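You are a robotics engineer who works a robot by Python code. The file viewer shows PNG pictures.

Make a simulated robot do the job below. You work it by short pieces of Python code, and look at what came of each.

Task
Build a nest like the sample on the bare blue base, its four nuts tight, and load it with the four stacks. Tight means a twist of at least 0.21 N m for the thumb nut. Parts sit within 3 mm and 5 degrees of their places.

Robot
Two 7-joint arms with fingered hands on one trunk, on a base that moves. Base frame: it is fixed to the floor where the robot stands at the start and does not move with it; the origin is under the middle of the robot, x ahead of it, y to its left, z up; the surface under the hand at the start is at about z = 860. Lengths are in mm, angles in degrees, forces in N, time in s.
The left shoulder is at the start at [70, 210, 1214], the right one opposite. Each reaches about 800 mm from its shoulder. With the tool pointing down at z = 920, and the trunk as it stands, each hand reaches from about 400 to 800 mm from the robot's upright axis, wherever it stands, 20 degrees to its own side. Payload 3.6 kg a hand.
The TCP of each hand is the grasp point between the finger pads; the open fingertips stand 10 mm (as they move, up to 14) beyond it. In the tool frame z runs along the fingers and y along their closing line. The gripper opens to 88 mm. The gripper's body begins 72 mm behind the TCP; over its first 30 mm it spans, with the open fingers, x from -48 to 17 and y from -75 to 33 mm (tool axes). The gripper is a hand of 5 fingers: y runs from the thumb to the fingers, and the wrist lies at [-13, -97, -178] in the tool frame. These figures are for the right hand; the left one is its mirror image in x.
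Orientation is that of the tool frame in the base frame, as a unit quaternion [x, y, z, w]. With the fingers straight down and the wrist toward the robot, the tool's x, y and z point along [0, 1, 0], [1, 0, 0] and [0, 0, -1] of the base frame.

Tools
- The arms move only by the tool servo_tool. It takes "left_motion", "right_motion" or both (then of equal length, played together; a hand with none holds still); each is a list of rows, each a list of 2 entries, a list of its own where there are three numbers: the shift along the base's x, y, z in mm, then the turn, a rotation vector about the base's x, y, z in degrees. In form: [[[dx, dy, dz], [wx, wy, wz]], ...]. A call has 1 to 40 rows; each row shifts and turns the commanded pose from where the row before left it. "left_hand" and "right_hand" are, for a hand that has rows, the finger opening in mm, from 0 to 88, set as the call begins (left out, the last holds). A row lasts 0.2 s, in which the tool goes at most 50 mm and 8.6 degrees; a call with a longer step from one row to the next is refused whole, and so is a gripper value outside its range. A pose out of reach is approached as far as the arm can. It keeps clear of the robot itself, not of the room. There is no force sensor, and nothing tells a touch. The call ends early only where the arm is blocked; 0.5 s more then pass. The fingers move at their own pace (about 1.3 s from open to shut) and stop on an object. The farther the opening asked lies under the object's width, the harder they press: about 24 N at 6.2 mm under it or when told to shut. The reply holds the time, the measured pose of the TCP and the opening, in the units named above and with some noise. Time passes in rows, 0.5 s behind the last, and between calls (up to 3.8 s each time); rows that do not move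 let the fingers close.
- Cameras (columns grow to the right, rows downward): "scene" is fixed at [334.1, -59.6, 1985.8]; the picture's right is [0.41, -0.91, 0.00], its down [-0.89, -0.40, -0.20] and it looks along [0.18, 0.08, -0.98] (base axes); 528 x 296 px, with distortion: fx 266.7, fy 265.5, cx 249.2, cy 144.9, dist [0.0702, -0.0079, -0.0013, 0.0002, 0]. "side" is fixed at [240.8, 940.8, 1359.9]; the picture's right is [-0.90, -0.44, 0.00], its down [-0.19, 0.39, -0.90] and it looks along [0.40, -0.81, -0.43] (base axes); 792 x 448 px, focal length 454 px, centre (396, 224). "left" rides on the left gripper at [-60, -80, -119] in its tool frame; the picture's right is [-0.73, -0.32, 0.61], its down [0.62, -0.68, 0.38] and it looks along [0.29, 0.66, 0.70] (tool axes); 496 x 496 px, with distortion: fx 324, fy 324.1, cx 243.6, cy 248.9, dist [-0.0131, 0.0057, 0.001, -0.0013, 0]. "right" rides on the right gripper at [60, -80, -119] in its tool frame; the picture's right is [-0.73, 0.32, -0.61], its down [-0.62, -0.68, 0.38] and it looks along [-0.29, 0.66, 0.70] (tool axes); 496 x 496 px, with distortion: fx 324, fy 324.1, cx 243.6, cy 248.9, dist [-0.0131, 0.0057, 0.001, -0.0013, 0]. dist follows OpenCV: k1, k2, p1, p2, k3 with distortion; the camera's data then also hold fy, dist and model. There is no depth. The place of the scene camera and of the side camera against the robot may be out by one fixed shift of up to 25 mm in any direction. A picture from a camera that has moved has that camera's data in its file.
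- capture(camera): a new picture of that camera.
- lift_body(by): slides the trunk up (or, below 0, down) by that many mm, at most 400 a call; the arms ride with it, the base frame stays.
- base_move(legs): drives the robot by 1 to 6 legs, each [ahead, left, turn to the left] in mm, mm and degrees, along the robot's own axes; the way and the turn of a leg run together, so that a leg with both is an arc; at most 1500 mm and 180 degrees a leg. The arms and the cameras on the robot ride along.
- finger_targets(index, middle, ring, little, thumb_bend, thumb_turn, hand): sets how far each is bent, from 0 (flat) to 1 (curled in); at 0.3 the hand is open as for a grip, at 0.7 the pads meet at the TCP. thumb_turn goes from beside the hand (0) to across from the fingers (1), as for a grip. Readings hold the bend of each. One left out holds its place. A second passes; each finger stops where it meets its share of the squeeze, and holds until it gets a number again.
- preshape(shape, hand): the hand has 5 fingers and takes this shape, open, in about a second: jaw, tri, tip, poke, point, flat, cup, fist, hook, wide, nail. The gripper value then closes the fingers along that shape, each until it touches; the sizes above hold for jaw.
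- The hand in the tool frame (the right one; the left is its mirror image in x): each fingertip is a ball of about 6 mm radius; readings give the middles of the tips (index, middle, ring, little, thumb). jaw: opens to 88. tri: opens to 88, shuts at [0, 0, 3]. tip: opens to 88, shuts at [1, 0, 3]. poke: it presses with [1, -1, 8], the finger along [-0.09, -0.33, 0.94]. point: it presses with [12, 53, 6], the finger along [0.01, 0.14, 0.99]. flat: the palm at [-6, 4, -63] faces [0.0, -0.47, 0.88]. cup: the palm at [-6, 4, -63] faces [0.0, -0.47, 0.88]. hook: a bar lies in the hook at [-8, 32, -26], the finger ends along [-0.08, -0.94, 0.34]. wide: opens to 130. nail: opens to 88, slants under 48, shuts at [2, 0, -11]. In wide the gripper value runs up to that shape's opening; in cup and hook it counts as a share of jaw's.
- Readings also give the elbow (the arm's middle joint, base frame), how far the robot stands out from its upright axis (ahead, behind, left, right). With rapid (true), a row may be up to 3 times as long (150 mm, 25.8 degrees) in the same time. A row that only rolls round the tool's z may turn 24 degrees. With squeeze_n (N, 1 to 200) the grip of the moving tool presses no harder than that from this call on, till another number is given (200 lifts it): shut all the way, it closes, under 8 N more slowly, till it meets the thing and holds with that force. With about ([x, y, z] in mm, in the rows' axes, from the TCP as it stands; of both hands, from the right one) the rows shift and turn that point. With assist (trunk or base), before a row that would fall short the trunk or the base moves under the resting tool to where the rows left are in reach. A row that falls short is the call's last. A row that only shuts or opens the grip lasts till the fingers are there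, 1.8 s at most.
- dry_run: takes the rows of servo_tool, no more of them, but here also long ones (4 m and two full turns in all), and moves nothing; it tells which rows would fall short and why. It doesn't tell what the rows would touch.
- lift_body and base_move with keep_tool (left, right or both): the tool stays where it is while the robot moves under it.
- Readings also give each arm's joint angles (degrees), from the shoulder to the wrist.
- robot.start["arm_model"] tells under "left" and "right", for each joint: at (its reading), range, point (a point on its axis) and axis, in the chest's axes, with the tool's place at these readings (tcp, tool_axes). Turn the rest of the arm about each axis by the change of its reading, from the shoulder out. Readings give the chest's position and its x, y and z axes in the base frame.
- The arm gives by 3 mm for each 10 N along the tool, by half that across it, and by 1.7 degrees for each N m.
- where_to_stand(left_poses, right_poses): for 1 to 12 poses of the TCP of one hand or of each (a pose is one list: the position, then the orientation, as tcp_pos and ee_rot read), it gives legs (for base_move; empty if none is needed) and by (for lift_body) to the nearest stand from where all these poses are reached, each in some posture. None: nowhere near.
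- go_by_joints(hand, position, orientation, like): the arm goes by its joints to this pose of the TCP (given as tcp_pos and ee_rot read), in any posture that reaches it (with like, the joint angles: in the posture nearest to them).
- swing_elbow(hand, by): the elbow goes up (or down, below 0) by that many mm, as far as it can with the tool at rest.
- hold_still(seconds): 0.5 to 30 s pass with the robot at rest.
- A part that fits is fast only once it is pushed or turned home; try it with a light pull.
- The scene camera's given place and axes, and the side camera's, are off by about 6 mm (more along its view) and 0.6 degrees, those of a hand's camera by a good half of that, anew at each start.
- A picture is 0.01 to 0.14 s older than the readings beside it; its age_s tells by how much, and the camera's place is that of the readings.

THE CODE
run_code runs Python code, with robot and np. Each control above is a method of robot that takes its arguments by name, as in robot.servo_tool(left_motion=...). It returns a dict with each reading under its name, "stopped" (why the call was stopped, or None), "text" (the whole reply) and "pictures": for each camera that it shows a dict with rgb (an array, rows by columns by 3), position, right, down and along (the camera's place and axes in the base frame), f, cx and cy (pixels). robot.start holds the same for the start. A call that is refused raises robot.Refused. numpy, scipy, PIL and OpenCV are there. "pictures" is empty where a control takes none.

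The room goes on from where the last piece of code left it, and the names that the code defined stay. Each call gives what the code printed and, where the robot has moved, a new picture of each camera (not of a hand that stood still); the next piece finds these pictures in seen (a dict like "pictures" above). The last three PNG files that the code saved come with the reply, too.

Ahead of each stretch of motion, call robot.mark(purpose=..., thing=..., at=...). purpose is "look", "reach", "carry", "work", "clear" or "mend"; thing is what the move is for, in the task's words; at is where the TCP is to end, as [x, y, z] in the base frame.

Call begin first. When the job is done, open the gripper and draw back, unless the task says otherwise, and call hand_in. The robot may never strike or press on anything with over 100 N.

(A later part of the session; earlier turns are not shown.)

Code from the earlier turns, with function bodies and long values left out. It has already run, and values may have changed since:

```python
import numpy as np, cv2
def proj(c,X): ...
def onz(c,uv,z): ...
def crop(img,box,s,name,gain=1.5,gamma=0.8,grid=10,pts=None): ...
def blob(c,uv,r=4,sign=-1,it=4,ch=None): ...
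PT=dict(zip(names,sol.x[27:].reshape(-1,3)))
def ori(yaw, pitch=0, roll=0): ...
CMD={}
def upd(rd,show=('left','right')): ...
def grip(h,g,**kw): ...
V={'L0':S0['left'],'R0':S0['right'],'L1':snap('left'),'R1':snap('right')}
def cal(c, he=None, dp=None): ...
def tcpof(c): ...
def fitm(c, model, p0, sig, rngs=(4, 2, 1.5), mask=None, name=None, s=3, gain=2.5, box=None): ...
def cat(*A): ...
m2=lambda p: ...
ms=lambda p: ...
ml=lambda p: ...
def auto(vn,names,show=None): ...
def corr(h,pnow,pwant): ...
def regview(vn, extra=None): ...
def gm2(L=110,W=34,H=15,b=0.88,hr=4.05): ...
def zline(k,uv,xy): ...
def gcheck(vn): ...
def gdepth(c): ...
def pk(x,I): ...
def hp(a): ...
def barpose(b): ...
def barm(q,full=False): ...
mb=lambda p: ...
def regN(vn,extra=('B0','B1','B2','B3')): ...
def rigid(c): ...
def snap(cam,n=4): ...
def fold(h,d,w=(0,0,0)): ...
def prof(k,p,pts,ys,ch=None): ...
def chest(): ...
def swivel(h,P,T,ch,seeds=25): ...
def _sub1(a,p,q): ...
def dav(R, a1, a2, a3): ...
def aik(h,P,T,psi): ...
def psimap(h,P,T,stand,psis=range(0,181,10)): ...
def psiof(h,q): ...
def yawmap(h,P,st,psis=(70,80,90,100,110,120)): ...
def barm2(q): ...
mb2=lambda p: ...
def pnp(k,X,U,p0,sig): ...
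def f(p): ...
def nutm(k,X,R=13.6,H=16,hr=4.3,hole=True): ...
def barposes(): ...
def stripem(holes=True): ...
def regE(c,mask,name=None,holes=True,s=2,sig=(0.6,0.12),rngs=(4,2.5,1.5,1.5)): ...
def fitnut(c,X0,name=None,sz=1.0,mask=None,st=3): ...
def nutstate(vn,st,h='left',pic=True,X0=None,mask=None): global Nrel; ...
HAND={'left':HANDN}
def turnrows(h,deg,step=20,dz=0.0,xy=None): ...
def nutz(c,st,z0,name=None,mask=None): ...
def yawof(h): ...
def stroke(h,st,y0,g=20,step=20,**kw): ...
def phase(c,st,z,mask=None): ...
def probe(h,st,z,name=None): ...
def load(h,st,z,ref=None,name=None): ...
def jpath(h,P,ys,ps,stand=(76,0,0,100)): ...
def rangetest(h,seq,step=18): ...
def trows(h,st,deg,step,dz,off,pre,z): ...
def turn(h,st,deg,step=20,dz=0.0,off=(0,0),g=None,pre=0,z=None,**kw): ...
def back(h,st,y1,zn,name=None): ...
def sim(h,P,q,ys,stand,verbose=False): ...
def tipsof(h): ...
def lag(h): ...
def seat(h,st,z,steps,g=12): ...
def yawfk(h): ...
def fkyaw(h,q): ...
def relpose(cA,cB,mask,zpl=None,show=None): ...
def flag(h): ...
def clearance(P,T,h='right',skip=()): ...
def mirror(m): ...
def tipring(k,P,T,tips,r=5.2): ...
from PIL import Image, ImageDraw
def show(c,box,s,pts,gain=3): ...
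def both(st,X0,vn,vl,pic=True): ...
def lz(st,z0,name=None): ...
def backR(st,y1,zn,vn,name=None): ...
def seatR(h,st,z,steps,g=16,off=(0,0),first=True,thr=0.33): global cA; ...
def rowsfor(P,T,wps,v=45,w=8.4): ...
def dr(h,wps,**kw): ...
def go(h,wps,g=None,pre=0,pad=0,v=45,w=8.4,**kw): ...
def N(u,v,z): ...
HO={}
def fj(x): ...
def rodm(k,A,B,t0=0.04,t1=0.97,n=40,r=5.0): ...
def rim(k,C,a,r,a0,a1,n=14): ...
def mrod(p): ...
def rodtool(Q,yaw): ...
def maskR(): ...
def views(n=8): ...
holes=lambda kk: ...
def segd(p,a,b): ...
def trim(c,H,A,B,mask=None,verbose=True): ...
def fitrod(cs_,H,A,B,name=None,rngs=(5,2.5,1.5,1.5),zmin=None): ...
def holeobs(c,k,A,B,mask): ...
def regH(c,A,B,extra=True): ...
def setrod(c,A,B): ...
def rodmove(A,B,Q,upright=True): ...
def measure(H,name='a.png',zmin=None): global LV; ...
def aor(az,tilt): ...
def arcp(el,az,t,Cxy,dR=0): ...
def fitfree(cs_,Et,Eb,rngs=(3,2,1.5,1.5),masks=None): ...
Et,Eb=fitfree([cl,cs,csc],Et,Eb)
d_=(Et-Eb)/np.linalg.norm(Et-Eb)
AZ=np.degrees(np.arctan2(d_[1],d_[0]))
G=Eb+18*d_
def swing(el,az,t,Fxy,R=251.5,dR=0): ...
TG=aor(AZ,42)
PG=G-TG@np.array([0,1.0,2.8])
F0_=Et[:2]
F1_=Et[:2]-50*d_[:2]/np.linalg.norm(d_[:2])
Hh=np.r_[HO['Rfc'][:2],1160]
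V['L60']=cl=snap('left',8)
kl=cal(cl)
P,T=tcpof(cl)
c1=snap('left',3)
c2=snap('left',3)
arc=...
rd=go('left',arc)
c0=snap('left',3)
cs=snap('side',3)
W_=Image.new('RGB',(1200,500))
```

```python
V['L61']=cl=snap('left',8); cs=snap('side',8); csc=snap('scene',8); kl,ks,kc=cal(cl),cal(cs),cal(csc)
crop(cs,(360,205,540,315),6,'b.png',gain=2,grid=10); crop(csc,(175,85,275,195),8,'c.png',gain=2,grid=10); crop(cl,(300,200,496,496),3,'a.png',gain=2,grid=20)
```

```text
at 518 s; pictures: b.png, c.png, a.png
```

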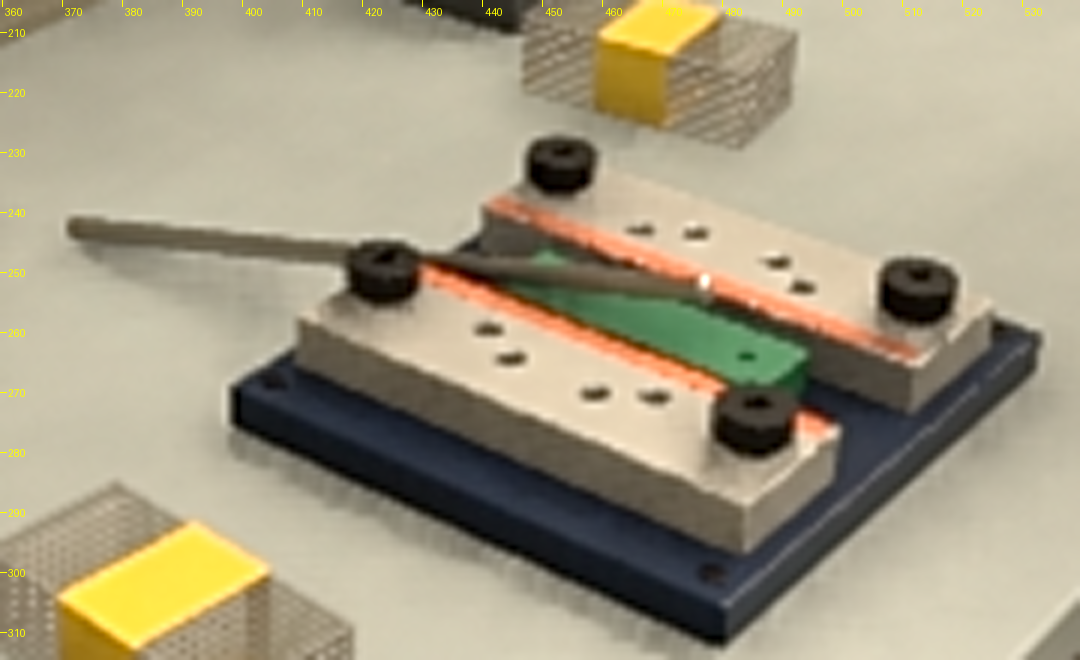

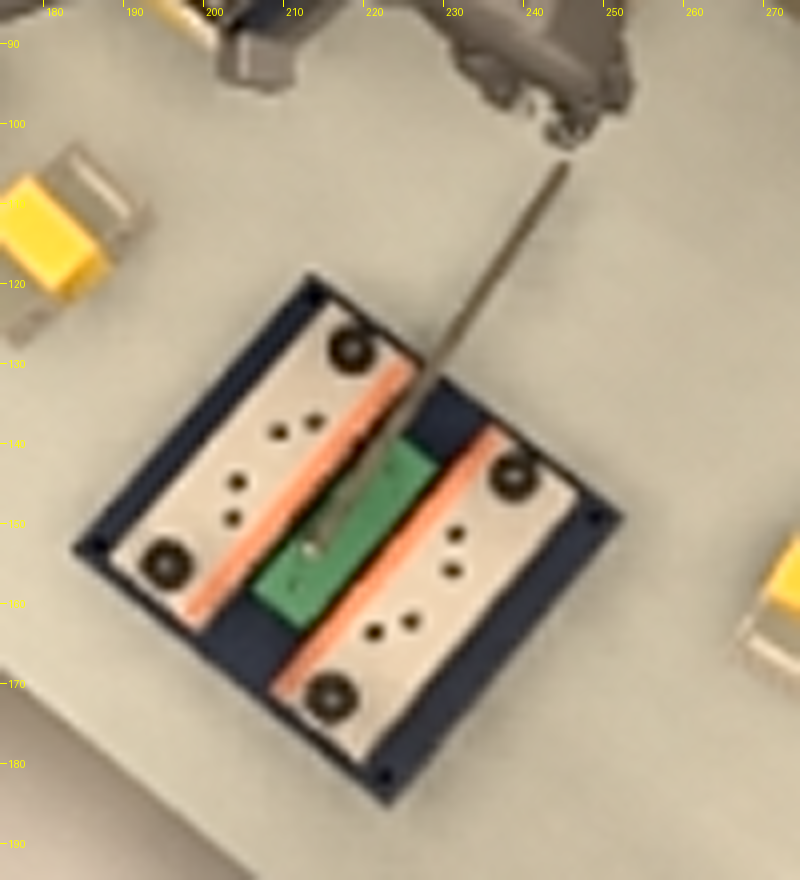

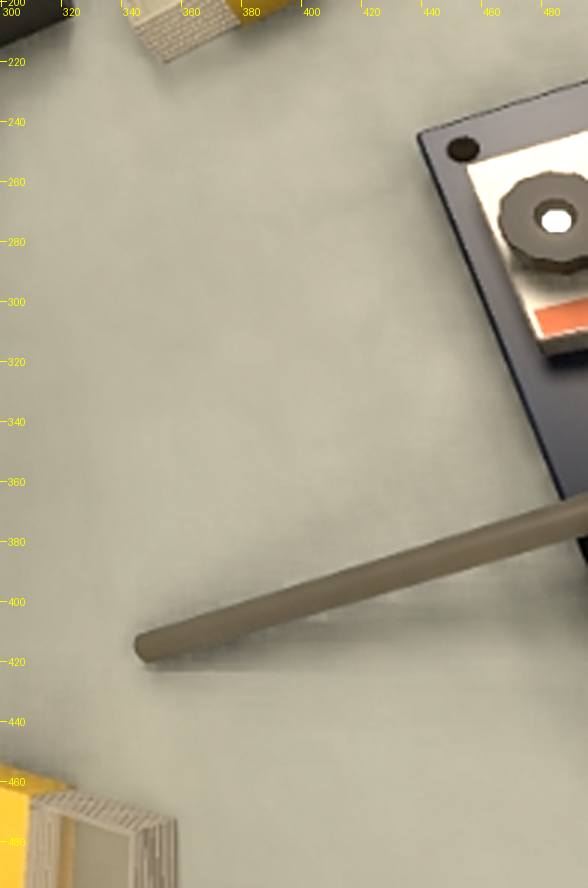

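```python
V['R23']=c=snap('right',8); k=cal(c); P,T=tcpof(c)
def fittop(c,X0,foot,name=None):
    k=cal(c)
    def mrod(p):
        A=np.array(p[:3]);B=np.r_[p[3:5],904.7]; a=(B-A)/np.linalg.norm(B-A)
        return cat(rodm(k,A,B,0.02,0.93,40,4.8),rim(k,A,a,3.6,-70,70))
    r_=fitm(k,mrod,[*X0,*foot],[1,1,.05,1,1],rngs=(5,3,2,1.5),name=name,s=5,gain=3); P,T=tcpof(c); print('  top',r_[0],r_[2],'in tool',T.T@(r_[0][:3]-P)); return r_[0][:3]
Xt=fittop(c,np.r_[689.8,-186.6,1135.3],PT['fF0'][:2],'a.png'); print(P-CMD['right'][0],c['tips'][[0,4]].tolist())
show(c,(190,255,290,385),6,tipring(k,P,T,c['tips'][[0,4]],5.8),gain=3).save('b.png')
```

```text
top [ 689.7  -185.61 1135.29  702.22 -184.68] (94, 0.21) in tool [ 3.32  1.21 15.21]
[ 1.42 -2.19 -1.5 ] [[-0.3, 21.5, 2.8], [0.1, -21.6, 2.8]]
at 518 s; pictures: a.png, b.png
```

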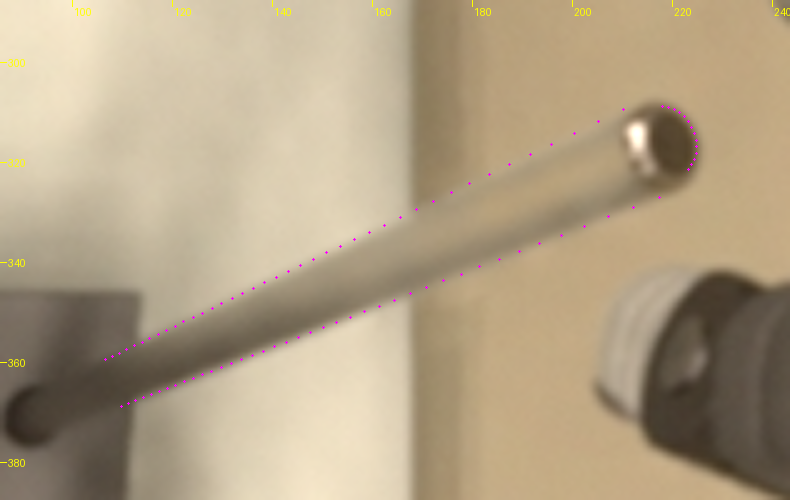

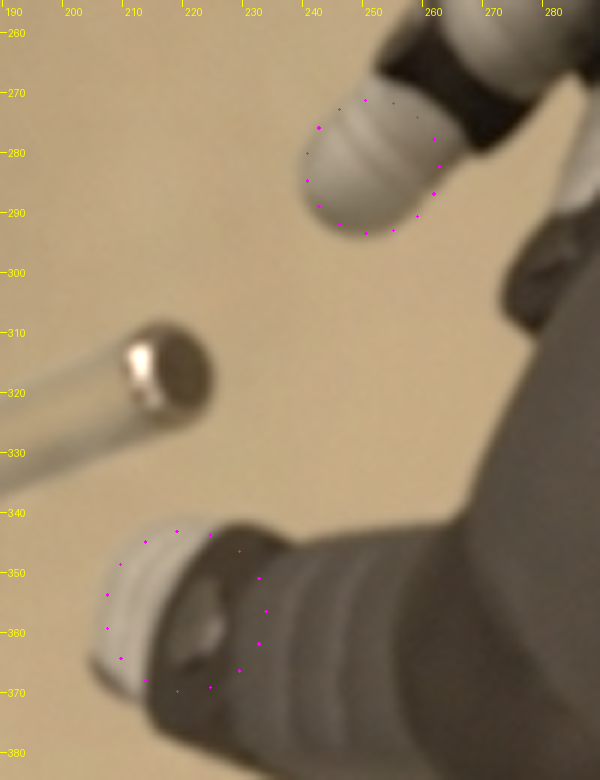

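```python
robot.mark(purpose='reach',thing='second rod',at=[689.7,-185.6,1118])
fold('right',P-CMD['right'][0]); T=ori(45); Rg=np.r_[Xt[:2],1118.5]-T@np.array([0.4,0,0])
go('right',[(np.r_[Rg[:2],1140],T,1),(Rg,T,2)],g=20)
def rodin(c,hand='right'):
    # top face and line of the held rod in the tool frame, with y at the pads assumed known
    P,T=tcpof(c); k=cal(c)
    def mrod(p):
        A=P+T@np.array([p[0],p[1],p[2]]); B=P+T@np.array([p[3],p[4],230.]); a=(B-A)/np.linalg.norm(B-A)
        return cat(rodm(k,A,B,0.13,0.85,30,4.8),rodm(k,A,B,0.008,0.035,4,4.8),rim(k,A,a,3.6,-70,70))
    r_=fitm(k,mrod,[0.5,0,-16.5,0,0],[1,.02,1,1,1],rngs=(5,3,2,1.5)); return r_[0],r_[2]
seq=[snap('right',4)]; print(rodin(seq[-1]))
rd=grip('right',2,squeeze_n=5); rd=go('right',[(Rg,T,1)],pad=1); seq.append(snap('right',4)); print(rodin(seq[-1]),tipsof('right'))
robot.mark(purpose='carry',thing='second rod',at=[*[float(x) for x in HO['Rnc'][:2]],1130])
rd=go('right',[(Rg+[0,0,8],T,1)]); seq.append(snap('right',4)); print(rodin(seq[-1]),tipsof('right'))
for i in range(3):
    rd=robot.hold_still(seconds=2); upd(rd,['right']); seq.append(snap('right',4)); print(rodin(seq[-1]),tipsof('right'))
W_=Image.new('RGB',(1200,1000))
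for i,cc in enumerate(seq): W_.paste(show(cc,(205,260,285,360),5,[],gain=3),(400*(i%3),500*(i//3)))
W_.save('a.png')
```

```text
t=519.9 right pos [ 688.5 -185.6 1119.1] ypr [45.18 -0.04  0.11] gap 21.6 err [-1.5  0.3  0.6] rot [0.04 0.11 0.18]
(array([ -1.14,   0.  , -16.89,  -4.33,   3.28]), (81, 0.43))
t=521.5 right pos [ 688.5 -185.4 1119.2] ypr [45.18 -0.04  0.11] gap 7.3 err [-1.5  0.5  0.7] rot [0.04 0.11 0.18]
 tips [[0.4, 8.6, 3.3], [-6.9, -2.1, -44.3], [-21.0, -5.0, -49.9], [-31.0, -5.8, -55.8], [0.0, -8.5, 1.9]]
t=522.0 right pos [ 688.5 -185.4 1119.2] ypr [45.18 -0.04  0.11] gap 7.3 err [-1.5  0.5  0.7] rot [0.04 0.11 0.18]
(array([ -1.3 ,   0.  , -17.13,  -4.13,   3.31]), (81, 0.39)) [[0.4, 8.6, 3.3], [-6.9, -2.1, -44.3], [0.0, -8.5, 1.9]]
t=522.8 right pos [ 688.6 -184.6 1128.2] ypr [45.18  0.15 -0.06] gap 6.3 err [-1.4  1.3  1.7] rot [ 0.06 -0.15  0.18]
(array([ -0.4 ,  -0.  , -12.4 ,  -4.47,  -1.47]), (67, 0.57)) [[1.7, 4.5, 2.5], [-7.7, -2.0, -45.5], [0.6, -5.6, 0.9]]
t=524.8 right pos [ 688.6 -184.1 1128.2] ypr [45.18 -0.04  0.11] gap 3.7 err [-1.4  1.8  1.7] rot [0.04 0.11 0.18]
(array([ -0.96,   0.  , -18.7 ,  -5.28,  -0.91]), (67, 0.64)) [[0.7, 4.0, 1.6], [-7.0, -2.9, -44.7], [0.6, -5.8, 1.8]]
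t=526.8 right pos [ 688.6 -184.1 1128.3] ypr [45.18 -0.04  0.11] gap 3.7 err [-1.4  1.8  1.8] rot [0.04 0.11 0.18]
(array([ -0.88,   0.  , -18.65,  -5.45,  -0.97]), (64, 0.71)) [[0.7, 4.0, 1.6], [-7.0, -2.9, -44.7], [0.6, -5.8, 1.8]]
t=528.8 right pos [ 688.6 -184.1 1128.3] ypr [45.18 -0.04  0.11] gap 3.7 err [-1.4  1.8  1.8] rot [0.04 0.11 0.18]
(array([ -0.96,   0.  , -18.7 ,  -5.37,  -0.7 ]), (66, 0.57)) [[0.7, 4.0, 1.6], [-7.0, -2.9, -44.7], [0.6, -5.8, 1.8]]
at 529 s; pictures: scene, right, side, a.png
```

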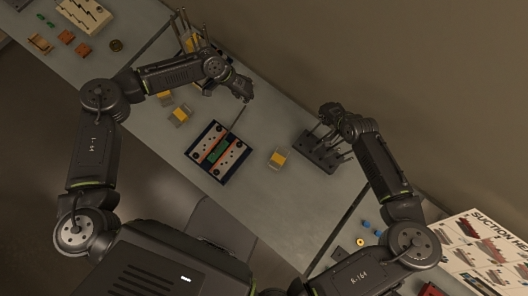

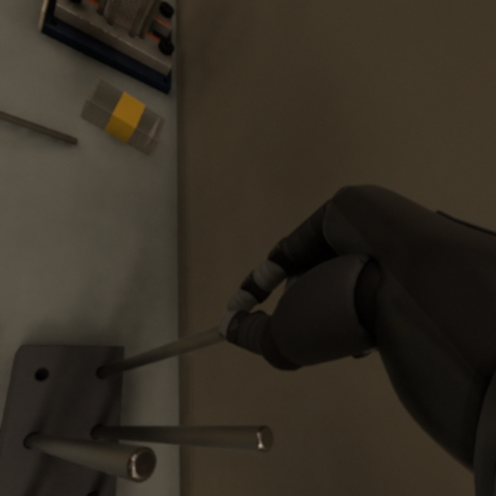

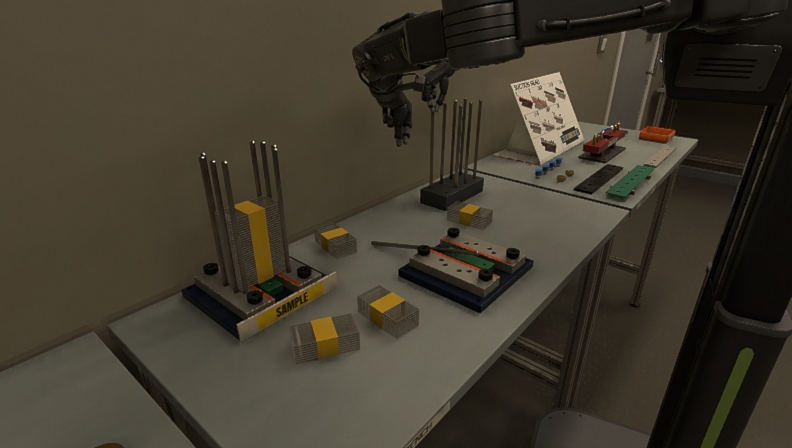

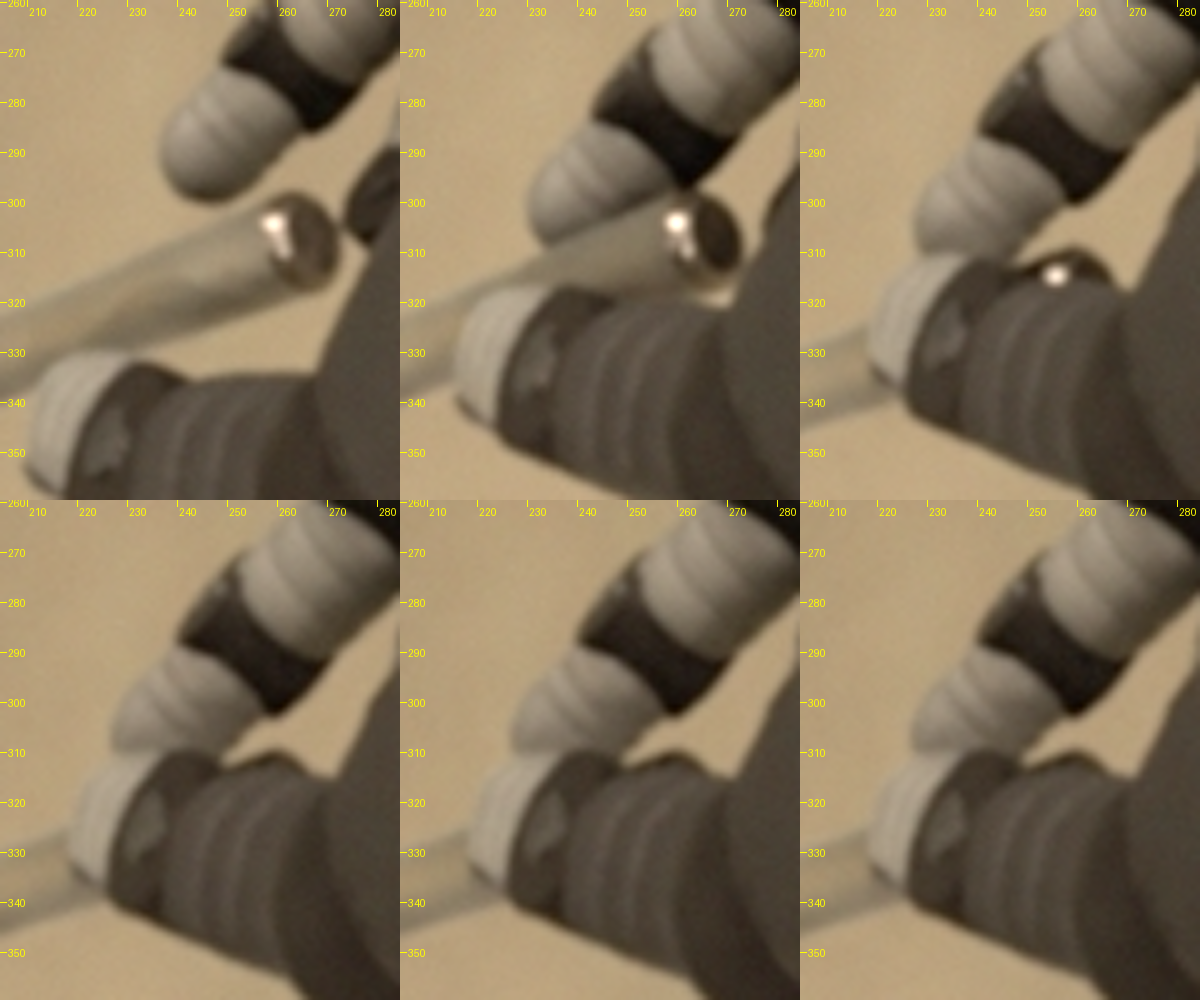

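```python
robot.mark(purpose='mend',thing='second rod',at=[689.7,-185.6,1118])
rd=go('right',[(Rg,T,2)],g=22,pre=2,pad=2,squeeze_n=200)
c=snap('right',6); print(rodin(c)); k=cal(c); P,Tt=tcpof(c)
def topin(c,z0=1135.3,name=None):
    P,T=tcpof(c); k=cal(c); best=None
    def mrod(p):
        A=np.r_[p[:2],z0]; B=np.r_[p[2:4],904.7]; a=(B-A)/np.linalg.norm(B-A)
        return cat(rodm(k,A,B,0.13,0.9,30,4.8),rodm(k,A,B,0.008,0.06,5,4.8),rim(k,A,a,3.6,-70,70))
    return mrod
def findtop(c,foot,z0=1135.3,name=None,X0=None):
    P,T=tcpof(c); k=cal(c); mrod=topin(c,z0); best=None; X0=P if X0 is None else X0
    for dx in (-4,0,4):
        for dy in (-4,0,4):
            r_=fitm(k,mrod,[X0[0]+dx,X0[1]+dy,*foot],[2,2,.15,.15],rngs=(4,2.5,1.5)); s=r_[2][0]/(0.25+r_[2][1])
            if best is None or s>best[0]: best=(s,r_)
    r_=fitm(k,mrod,best[1][0],[2,2,.15,.15],rngs=(1.5,),name=name,s=5,gain=3); A=np.r_[r_[0][:2],z0]; print('  top',A,'foot',r_[0][2:],r_[2],'in tool',T.T@(A-P)); return A
A1=findtop(c,[690.3,-186.3],name='a.png')
show(c,(200,255,290,375),6,tipring(k,P,Tt,c['tips'][[0,4]],5.8),gain=3).save('b.png')
```

```text
t=530.9 right pos [ 689.1 -182.2 1120.2] ypr [45.18 -0.04  0.11] gap 20.7 err [-0.9  3.7  1.7] rot [0.04 0.11 0.18]
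(array([ -2.23,   0.  , -13.94,  -5.33,   3.  ]), (82, 0.36))
  top [ 682.57 -185.98 1135.3 ] foot [ 690.43 -185.97] (81, 0.48) in tool [  3.21  -5.56 -15.85]
at 531 s; pictures: scene, right, side, a.png, b.png
```

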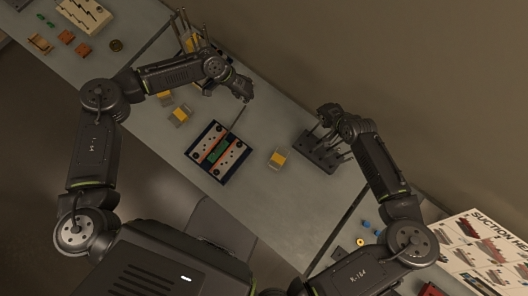

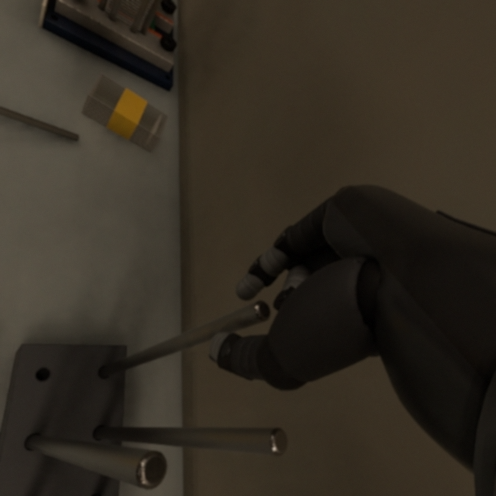

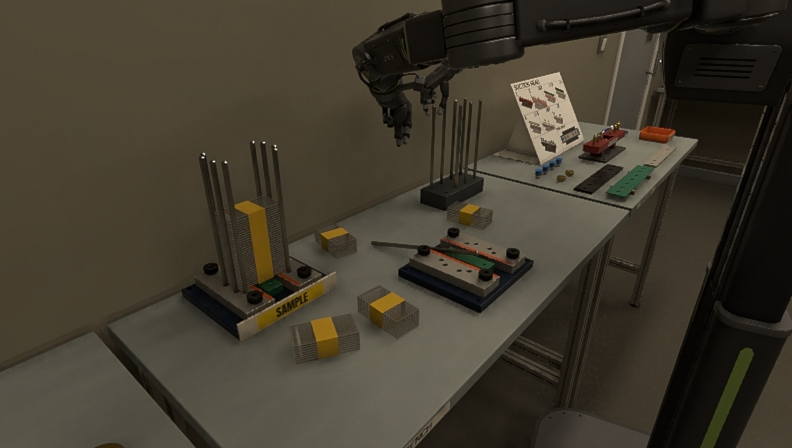

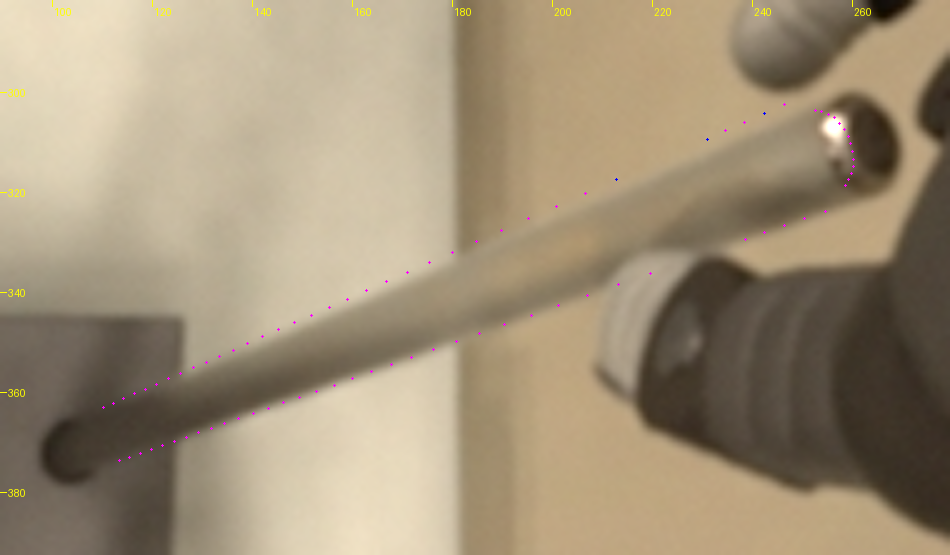

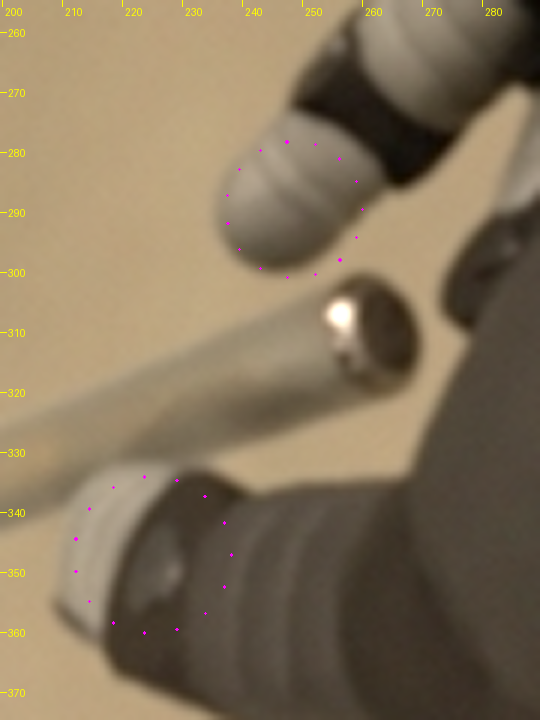

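```python
def face(c,uv): return blob(c,np.array(uv,float),5.0)
def topface(c,uv,z0=1135.3):
    k=cal(c); P,T=tcpof(c); u=face(c,uv); A=onz(k,u,z0); print('  face',u.round(2),'top',A.round(2),'in tool',(T.T@(A-P)).round(2),'hand-cmd',(P-CMD[c['cam']][0]).round(2)); return A,T.T@(A-P)
A1,it=topface(c,(264,309.8))
for cc,uv in ((seq[0],(266.5,308)),(seq[1],(268,307.5))): topface(cc,uv)
Tc=CMD['right'][1]; d=Tc@np.array([it[0]-0.6,it[1],0]); Rg=CMD['right'][0]+d; Rg[2]-=1.0
go('right',[(Rg,Tc,1)],g=14,pad=1)
c=snap('right',6); k=cal(c); P,Tt=tcpof(c); A1,it=topface(c,proj(k,A1))
show(c,(200,255,290,375),6,tipring(k,P,Tt,c['tips'][[0,4]],5.8)+[proj(k,A1)],gain=3).save('b.png')
```

```text
face [264.37 309.86] top [ 688.99 -186.18 1135.3 ] in tool [ -1.48  -1.18 -15.85] hand-cmd [-1.21  1.61  0.95]
  face [267.38 306.85] top [ 691.79 -186.57 1135.3 ] in tool [ -1.84   0.4  -16.81] hand-cmd [ 0.21  0.33 -0.01]
  face [268.05 307.57] top [ 692.17 -186.92 1135.3 ] in tool [ -2.36   0.41 -16.7 ] hand-cmd [0.21 0.34 0.1 ]
t=531.9 right pos [ 689.5 -185.5 1118.8] ypr [45.18 -0.    0.  ] gap 15.4 err [-1.1  2.7  1.3] rot [0.   0.   0.18]
  face [265.84 306.35] top [ 691.29 -186.53 1135.3 ] in tool [ -1.69   0.94 -15.7 ] hand-cmd [-1.19  2.21  2.1 ]
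at 532 s; pictures: scene, right, side, b.png
```

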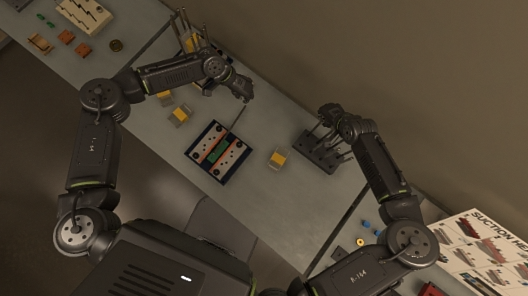

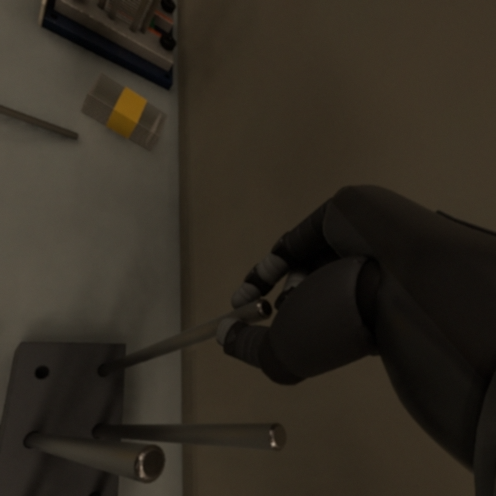

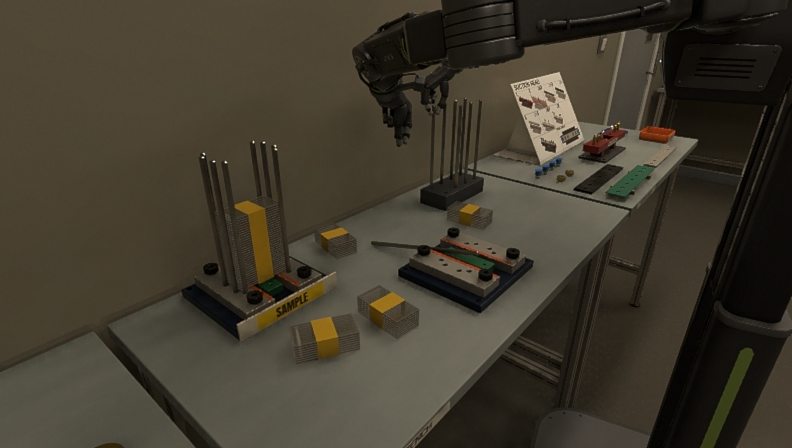

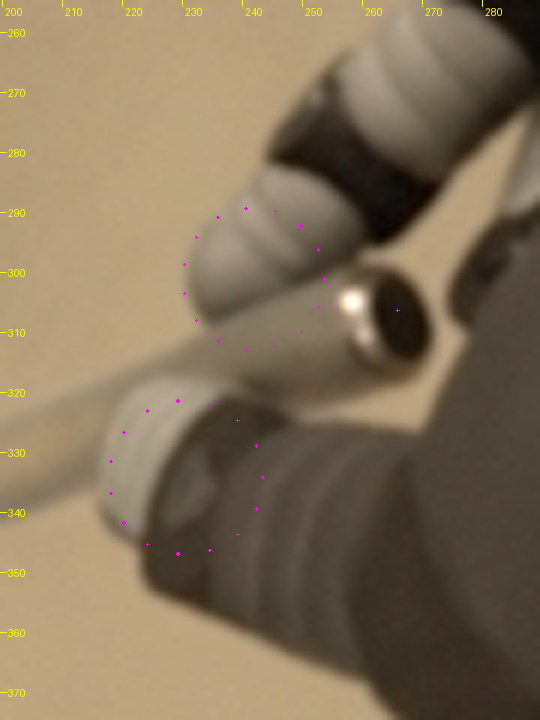

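```python
import inspect
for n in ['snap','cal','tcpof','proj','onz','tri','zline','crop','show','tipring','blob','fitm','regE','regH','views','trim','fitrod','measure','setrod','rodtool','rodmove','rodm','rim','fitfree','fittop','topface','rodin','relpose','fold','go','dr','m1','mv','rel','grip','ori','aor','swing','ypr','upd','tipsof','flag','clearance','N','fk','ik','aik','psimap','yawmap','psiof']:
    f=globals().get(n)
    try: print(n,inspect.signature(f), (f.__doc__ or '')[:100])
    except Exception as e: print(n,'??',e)
print(CMD)
for k in ['scene','side','left','right']:
    c=snap(k,2)
    from PIL import Image
    Image.fromarray(np.clip(c['rgb'],0,255).astype(np.uint8)).save(f'/tmp/v_{k}.png')
```

```text
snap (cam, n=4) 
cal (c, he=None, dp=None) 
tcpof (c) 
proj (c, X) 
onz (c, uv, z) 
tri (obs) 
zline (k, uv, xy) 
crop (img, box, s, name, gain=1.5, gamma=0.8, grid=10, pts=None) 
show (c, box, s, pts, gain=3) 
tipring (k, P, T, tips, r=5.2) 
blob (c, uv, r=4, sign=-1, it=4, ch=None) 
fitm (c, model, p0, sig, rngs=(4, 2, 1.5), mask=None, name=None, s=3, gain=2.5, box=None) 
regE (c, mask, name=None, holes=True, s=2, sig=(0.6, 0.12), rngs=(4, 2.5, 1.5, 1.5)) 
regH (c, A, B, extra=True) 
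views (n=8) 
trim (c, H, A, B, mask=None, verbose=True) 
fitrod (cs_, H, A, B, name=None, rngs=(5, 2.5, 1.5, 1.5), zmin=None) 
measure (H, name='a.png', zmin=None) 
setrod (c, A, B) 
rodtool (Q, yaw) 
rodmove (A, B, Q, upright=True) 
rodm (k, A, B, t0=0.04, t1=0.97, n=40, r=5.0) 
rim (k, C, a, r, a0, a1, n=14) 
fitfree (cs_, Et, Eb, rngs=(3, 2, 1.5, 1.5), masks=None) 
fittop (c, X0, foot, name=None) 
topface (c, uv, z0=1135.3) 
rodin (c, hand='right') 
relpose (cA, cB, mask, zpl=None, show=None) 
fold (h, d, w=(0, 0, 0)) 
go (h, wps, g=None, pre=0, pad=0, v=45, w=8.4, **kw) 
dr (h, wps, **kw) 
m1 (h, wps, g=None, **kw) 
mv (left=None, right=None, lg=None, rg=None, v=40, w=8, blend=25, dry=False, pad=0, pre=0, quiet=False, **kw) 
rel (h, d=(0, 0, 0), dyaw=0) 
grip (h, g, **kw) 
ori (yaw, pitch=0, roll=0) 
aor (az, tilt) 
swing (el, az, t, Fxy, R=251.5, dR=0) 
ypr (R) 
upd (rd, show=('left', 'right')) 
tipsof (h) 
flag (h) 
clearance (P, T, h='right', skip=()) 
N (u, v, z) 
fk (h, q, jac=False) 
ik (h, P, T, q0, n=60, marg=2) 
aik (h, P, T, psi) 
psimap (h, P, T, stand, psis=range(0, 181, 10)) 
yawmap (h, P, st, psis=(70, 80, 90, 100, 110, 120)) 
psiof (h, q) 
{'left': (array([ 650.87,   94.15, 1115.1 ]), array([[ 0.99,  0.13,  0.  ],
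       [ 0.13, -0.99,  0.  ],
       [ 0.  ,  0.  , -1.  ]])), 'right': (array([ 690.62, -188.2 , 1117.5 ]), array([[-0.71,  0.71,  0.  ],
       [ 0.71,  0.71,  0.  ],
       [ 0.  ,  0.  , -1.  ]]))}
at 532 s; pictures: v_side.png, v_left.png, v_right.png
```

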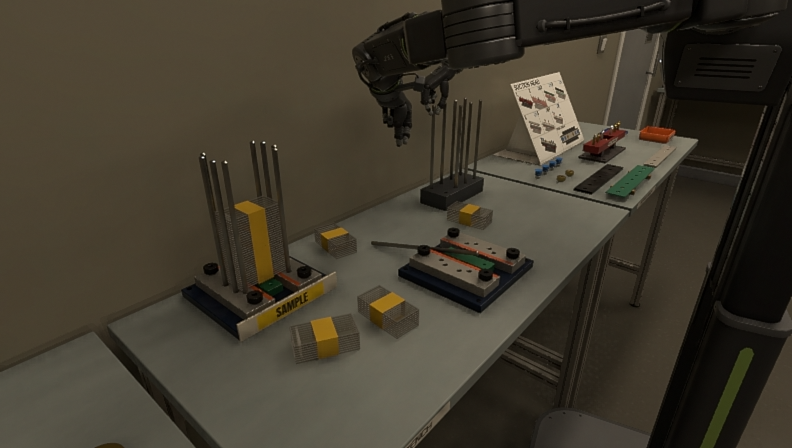

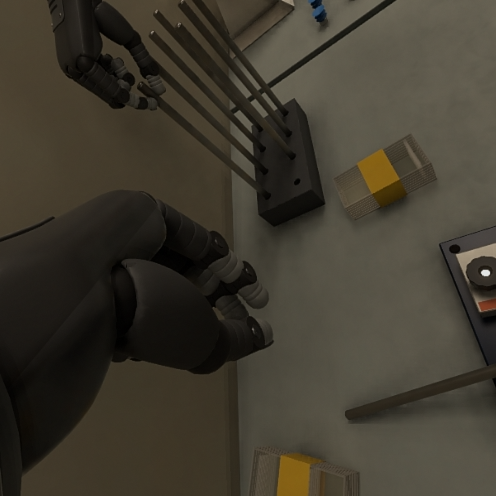

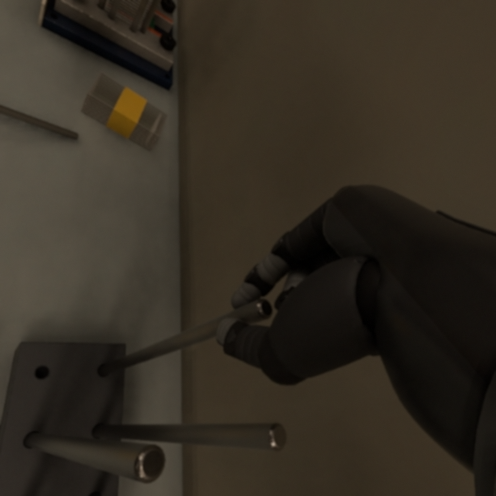

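```python
rd=robot.hold_still(seconds=0.5)
print(rd['text'])
print([k for k in rd.keys()])
import dis
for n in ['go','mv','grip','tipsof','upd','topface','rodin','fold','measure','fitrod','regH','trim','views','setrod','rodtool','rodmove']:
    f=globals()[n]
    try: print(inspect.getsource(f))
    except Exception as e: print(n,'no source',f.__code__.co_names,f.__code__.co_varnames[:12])
```

```text
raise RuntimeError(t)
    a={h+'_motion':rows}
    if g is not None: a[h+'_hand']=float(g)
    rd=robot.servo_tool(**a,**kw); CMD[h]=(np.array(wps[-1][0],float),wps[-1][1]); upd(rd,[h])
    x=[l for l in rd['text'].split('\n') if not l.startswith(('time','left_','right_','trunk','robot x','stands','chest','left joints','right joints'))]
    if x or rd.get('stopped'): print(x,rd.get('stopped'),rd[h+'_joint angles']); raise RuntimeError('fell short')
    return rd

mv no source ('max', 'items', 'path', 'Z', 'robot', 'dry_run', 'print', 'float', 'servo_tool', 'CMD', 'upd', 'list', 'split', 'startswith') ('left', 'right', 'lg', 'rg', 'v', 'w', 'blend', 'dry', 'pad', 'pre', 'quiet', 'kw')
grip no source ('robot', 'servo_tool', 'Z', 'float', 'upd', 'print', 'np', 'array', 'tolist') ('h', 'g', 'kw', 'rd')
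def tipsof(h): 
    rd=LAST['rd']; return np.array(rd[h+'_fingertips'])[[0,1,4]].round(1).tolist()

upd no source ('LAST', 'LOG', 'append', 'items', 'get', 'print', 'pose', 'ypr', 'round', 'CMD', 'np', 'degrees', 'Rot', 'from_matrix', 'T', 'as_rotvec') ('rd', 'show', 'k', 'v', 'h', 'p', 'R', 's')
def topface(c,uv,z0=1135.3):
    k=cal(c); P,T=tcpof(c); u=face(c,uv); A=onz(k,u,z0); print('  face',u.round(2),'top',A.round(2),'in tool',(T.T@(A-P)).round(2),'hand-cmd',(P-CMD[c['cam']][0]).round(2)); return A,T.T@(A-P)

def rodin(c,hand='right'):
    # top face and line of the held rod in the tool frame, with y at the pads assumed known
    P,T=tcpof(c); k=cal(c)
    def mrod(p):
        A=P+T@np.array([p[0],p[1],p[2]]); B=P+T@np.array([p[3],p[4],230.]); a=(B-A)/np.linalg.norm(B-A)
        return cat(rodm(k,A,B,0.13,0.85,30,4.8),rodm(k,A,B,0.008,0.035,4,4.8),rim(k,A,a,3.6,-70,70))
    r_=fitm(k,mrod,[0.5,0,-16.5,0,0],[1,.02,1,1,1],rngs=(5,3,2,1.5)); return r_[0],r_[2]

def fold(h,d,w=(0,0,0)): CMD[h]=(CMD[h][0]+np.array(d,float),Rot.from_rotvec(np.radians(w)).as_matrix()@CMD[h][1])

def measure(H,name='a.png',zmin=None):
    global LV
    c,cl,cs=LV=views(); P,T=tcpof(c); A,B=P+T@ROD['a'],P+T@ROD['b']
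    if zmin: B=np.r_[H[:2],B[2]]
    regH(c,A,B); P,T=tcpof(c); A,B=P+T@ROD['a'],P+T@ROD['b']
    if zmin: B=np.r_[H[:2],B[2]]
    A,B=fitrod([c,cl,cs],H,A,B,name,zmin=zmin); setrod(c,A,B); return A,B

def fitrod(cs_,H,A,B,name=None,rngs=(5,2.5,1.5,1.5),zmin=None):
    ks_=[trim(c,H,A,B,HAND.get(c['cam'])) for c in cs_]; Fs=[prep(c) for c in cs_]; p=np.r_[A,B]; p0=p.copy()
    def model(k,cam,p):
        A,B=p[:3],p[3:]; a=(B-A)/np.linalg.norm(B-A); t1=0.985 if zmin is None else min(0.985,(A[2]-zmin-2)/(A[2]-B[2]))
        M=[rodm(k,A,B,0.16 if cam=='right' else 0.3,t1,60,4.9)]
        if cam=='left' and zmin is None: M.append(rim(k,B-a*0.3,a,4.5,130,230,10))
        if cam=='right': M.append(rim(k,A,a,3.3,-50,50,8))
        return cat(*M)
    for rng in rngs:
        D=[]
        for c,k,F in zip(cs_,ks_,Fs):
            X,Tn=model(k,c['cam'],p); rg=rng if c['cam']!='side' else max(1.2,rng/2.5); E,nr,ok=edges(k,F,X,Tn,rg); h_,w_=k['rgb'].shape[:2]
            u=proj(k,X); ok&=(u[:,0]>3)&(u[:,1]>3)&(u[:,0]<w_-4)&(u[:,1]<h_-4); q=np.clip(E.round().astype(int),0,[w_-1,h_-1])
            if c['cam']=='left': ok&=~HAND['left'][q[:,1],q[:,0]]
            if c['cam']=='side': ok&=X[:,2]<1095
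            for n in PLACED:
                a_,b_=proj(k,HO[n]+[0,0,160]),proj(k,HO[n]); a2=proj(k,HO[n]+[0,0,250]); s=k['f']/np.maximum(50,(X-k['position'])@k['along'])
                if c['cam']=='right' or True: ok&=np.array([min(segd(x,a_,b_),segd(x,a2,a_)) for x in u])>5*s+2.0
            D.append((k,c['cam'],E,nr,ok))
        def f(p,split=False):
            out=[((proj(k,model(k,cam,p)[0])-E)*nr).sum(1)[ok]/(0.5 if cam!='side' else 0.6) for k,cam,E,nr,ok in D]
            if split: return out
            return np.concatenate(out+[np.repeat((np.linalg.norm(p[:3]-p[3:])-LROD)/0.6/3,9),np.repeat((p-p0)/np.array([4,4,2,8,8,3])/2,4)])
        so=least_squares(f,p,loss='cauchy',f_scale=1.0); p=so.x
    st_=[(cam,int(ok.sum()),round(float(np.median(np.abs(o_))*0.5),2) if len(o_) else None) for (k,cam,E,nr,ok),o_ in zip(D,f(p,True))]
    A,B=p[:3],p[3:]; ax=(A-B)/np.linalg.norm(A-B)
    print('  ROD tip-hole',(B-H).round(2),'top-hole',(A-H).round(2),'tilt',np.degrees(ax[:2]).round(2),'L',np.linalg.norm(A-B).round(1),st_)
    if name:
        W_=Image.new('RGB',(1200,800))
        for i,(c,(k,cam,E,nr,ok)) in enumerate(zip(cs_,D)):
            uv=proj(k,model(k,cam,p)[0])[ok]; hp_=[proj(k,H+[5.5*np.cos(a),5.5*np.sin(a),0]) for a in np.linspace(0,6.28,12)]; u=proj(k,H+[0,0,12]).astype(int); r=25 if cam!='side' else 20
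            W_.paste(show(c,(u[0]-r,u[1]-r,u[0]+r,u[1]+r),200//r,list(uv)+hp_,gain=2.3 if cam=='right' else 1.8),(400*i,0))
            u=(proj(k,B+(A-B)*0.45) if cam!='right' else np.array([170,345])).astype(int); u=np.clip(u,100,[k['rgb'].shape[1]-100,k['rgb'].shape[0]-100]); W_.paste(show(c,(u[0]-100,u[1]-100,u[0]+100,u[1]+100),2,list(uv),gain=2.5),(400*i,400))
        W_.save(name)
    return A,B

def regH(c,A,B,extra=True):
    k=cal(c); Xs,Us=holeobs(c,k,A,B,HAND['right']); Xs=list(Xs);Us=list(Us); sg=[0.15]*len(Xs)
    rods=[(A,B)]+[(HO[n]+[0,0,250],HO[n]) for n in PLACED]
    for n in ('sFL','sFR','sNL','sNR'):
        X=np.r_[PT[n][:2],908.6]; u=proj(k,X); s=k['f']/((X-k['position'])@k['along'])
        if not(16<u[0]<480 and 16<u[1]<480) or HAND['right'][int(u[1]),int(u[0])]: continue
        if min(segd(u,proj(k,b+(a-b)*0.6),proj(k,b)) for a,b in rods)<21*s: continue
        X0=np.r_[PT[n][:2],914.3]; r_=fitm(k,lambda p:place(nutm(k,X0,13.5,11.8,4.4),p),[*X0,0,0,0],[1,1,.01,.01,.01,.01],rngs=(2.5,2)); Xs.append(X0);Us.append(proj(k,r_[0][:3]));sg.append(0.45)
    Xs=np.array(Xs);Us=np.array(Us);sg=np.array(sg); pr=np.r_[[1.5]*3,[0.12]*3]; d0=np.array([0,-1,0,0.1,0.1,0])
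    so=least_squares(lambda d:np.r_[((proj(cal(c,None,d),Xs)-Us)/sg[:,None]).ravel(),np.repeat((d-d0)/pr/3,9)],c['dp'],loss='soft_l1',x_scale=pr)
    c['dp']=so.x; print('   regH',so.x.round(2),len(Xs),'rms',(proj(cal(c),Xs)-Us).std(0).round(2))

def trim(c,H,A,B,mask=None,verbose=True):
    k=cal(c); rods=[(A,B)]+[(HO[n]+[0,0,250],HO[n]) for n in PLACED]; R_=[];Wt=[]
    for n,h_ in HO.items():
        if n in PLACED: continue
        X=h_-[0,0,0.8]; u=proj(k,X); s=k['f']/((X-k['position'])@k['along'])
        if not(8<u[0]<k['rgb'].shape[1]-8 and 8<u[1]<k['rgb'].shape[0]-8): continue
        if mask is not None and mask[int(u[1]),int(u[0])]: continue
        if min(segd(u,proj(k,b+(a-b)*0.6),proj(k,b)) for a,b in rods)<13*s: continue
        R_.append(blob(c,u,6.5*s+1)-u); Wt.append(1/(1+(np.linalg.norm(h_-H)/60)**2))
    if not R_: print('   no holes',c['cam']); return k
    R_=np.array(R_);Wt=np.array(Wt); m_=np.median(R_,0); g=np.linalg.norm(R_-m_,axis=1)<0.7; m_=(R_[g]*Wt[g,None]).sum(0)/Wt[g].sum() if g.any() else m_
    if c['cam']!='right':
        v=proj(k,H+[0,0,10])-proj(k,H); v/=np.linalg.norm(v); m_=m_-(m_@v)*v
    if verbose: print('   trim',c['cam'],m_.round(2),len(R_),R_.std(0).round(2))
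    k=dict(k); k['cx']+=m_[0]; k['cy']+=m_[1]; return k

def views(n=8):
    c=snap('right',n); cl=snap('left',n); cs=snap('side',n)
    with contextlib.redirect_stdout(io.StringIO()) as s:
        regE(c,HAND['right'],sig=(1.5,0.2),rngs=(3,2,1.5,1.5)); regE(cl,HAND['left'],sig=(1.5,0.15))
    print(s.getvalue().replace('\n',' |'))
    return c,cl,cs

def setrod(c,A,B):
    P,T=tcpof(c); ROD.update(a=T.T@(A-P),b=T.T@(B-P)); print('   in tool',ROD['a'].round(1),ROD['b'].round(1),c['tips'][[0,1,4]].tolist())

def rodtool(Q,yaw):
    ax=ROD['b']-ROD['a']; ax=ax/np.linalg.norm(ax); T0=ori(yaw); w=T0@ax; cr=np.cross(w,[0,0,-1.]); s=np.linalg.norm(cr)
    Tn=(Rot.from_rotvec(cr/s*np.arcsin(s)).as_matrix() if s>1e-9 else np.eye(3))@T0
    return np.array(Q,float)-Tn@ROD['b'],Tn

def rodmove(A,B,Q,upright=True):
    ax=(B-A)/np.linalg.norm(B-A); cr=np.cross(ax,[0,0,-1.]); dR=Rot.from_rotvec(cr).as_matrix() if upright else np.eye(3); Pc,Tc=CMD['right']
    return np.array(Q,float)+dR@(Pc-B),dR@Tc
at 532 s; pictures: scene, side
```

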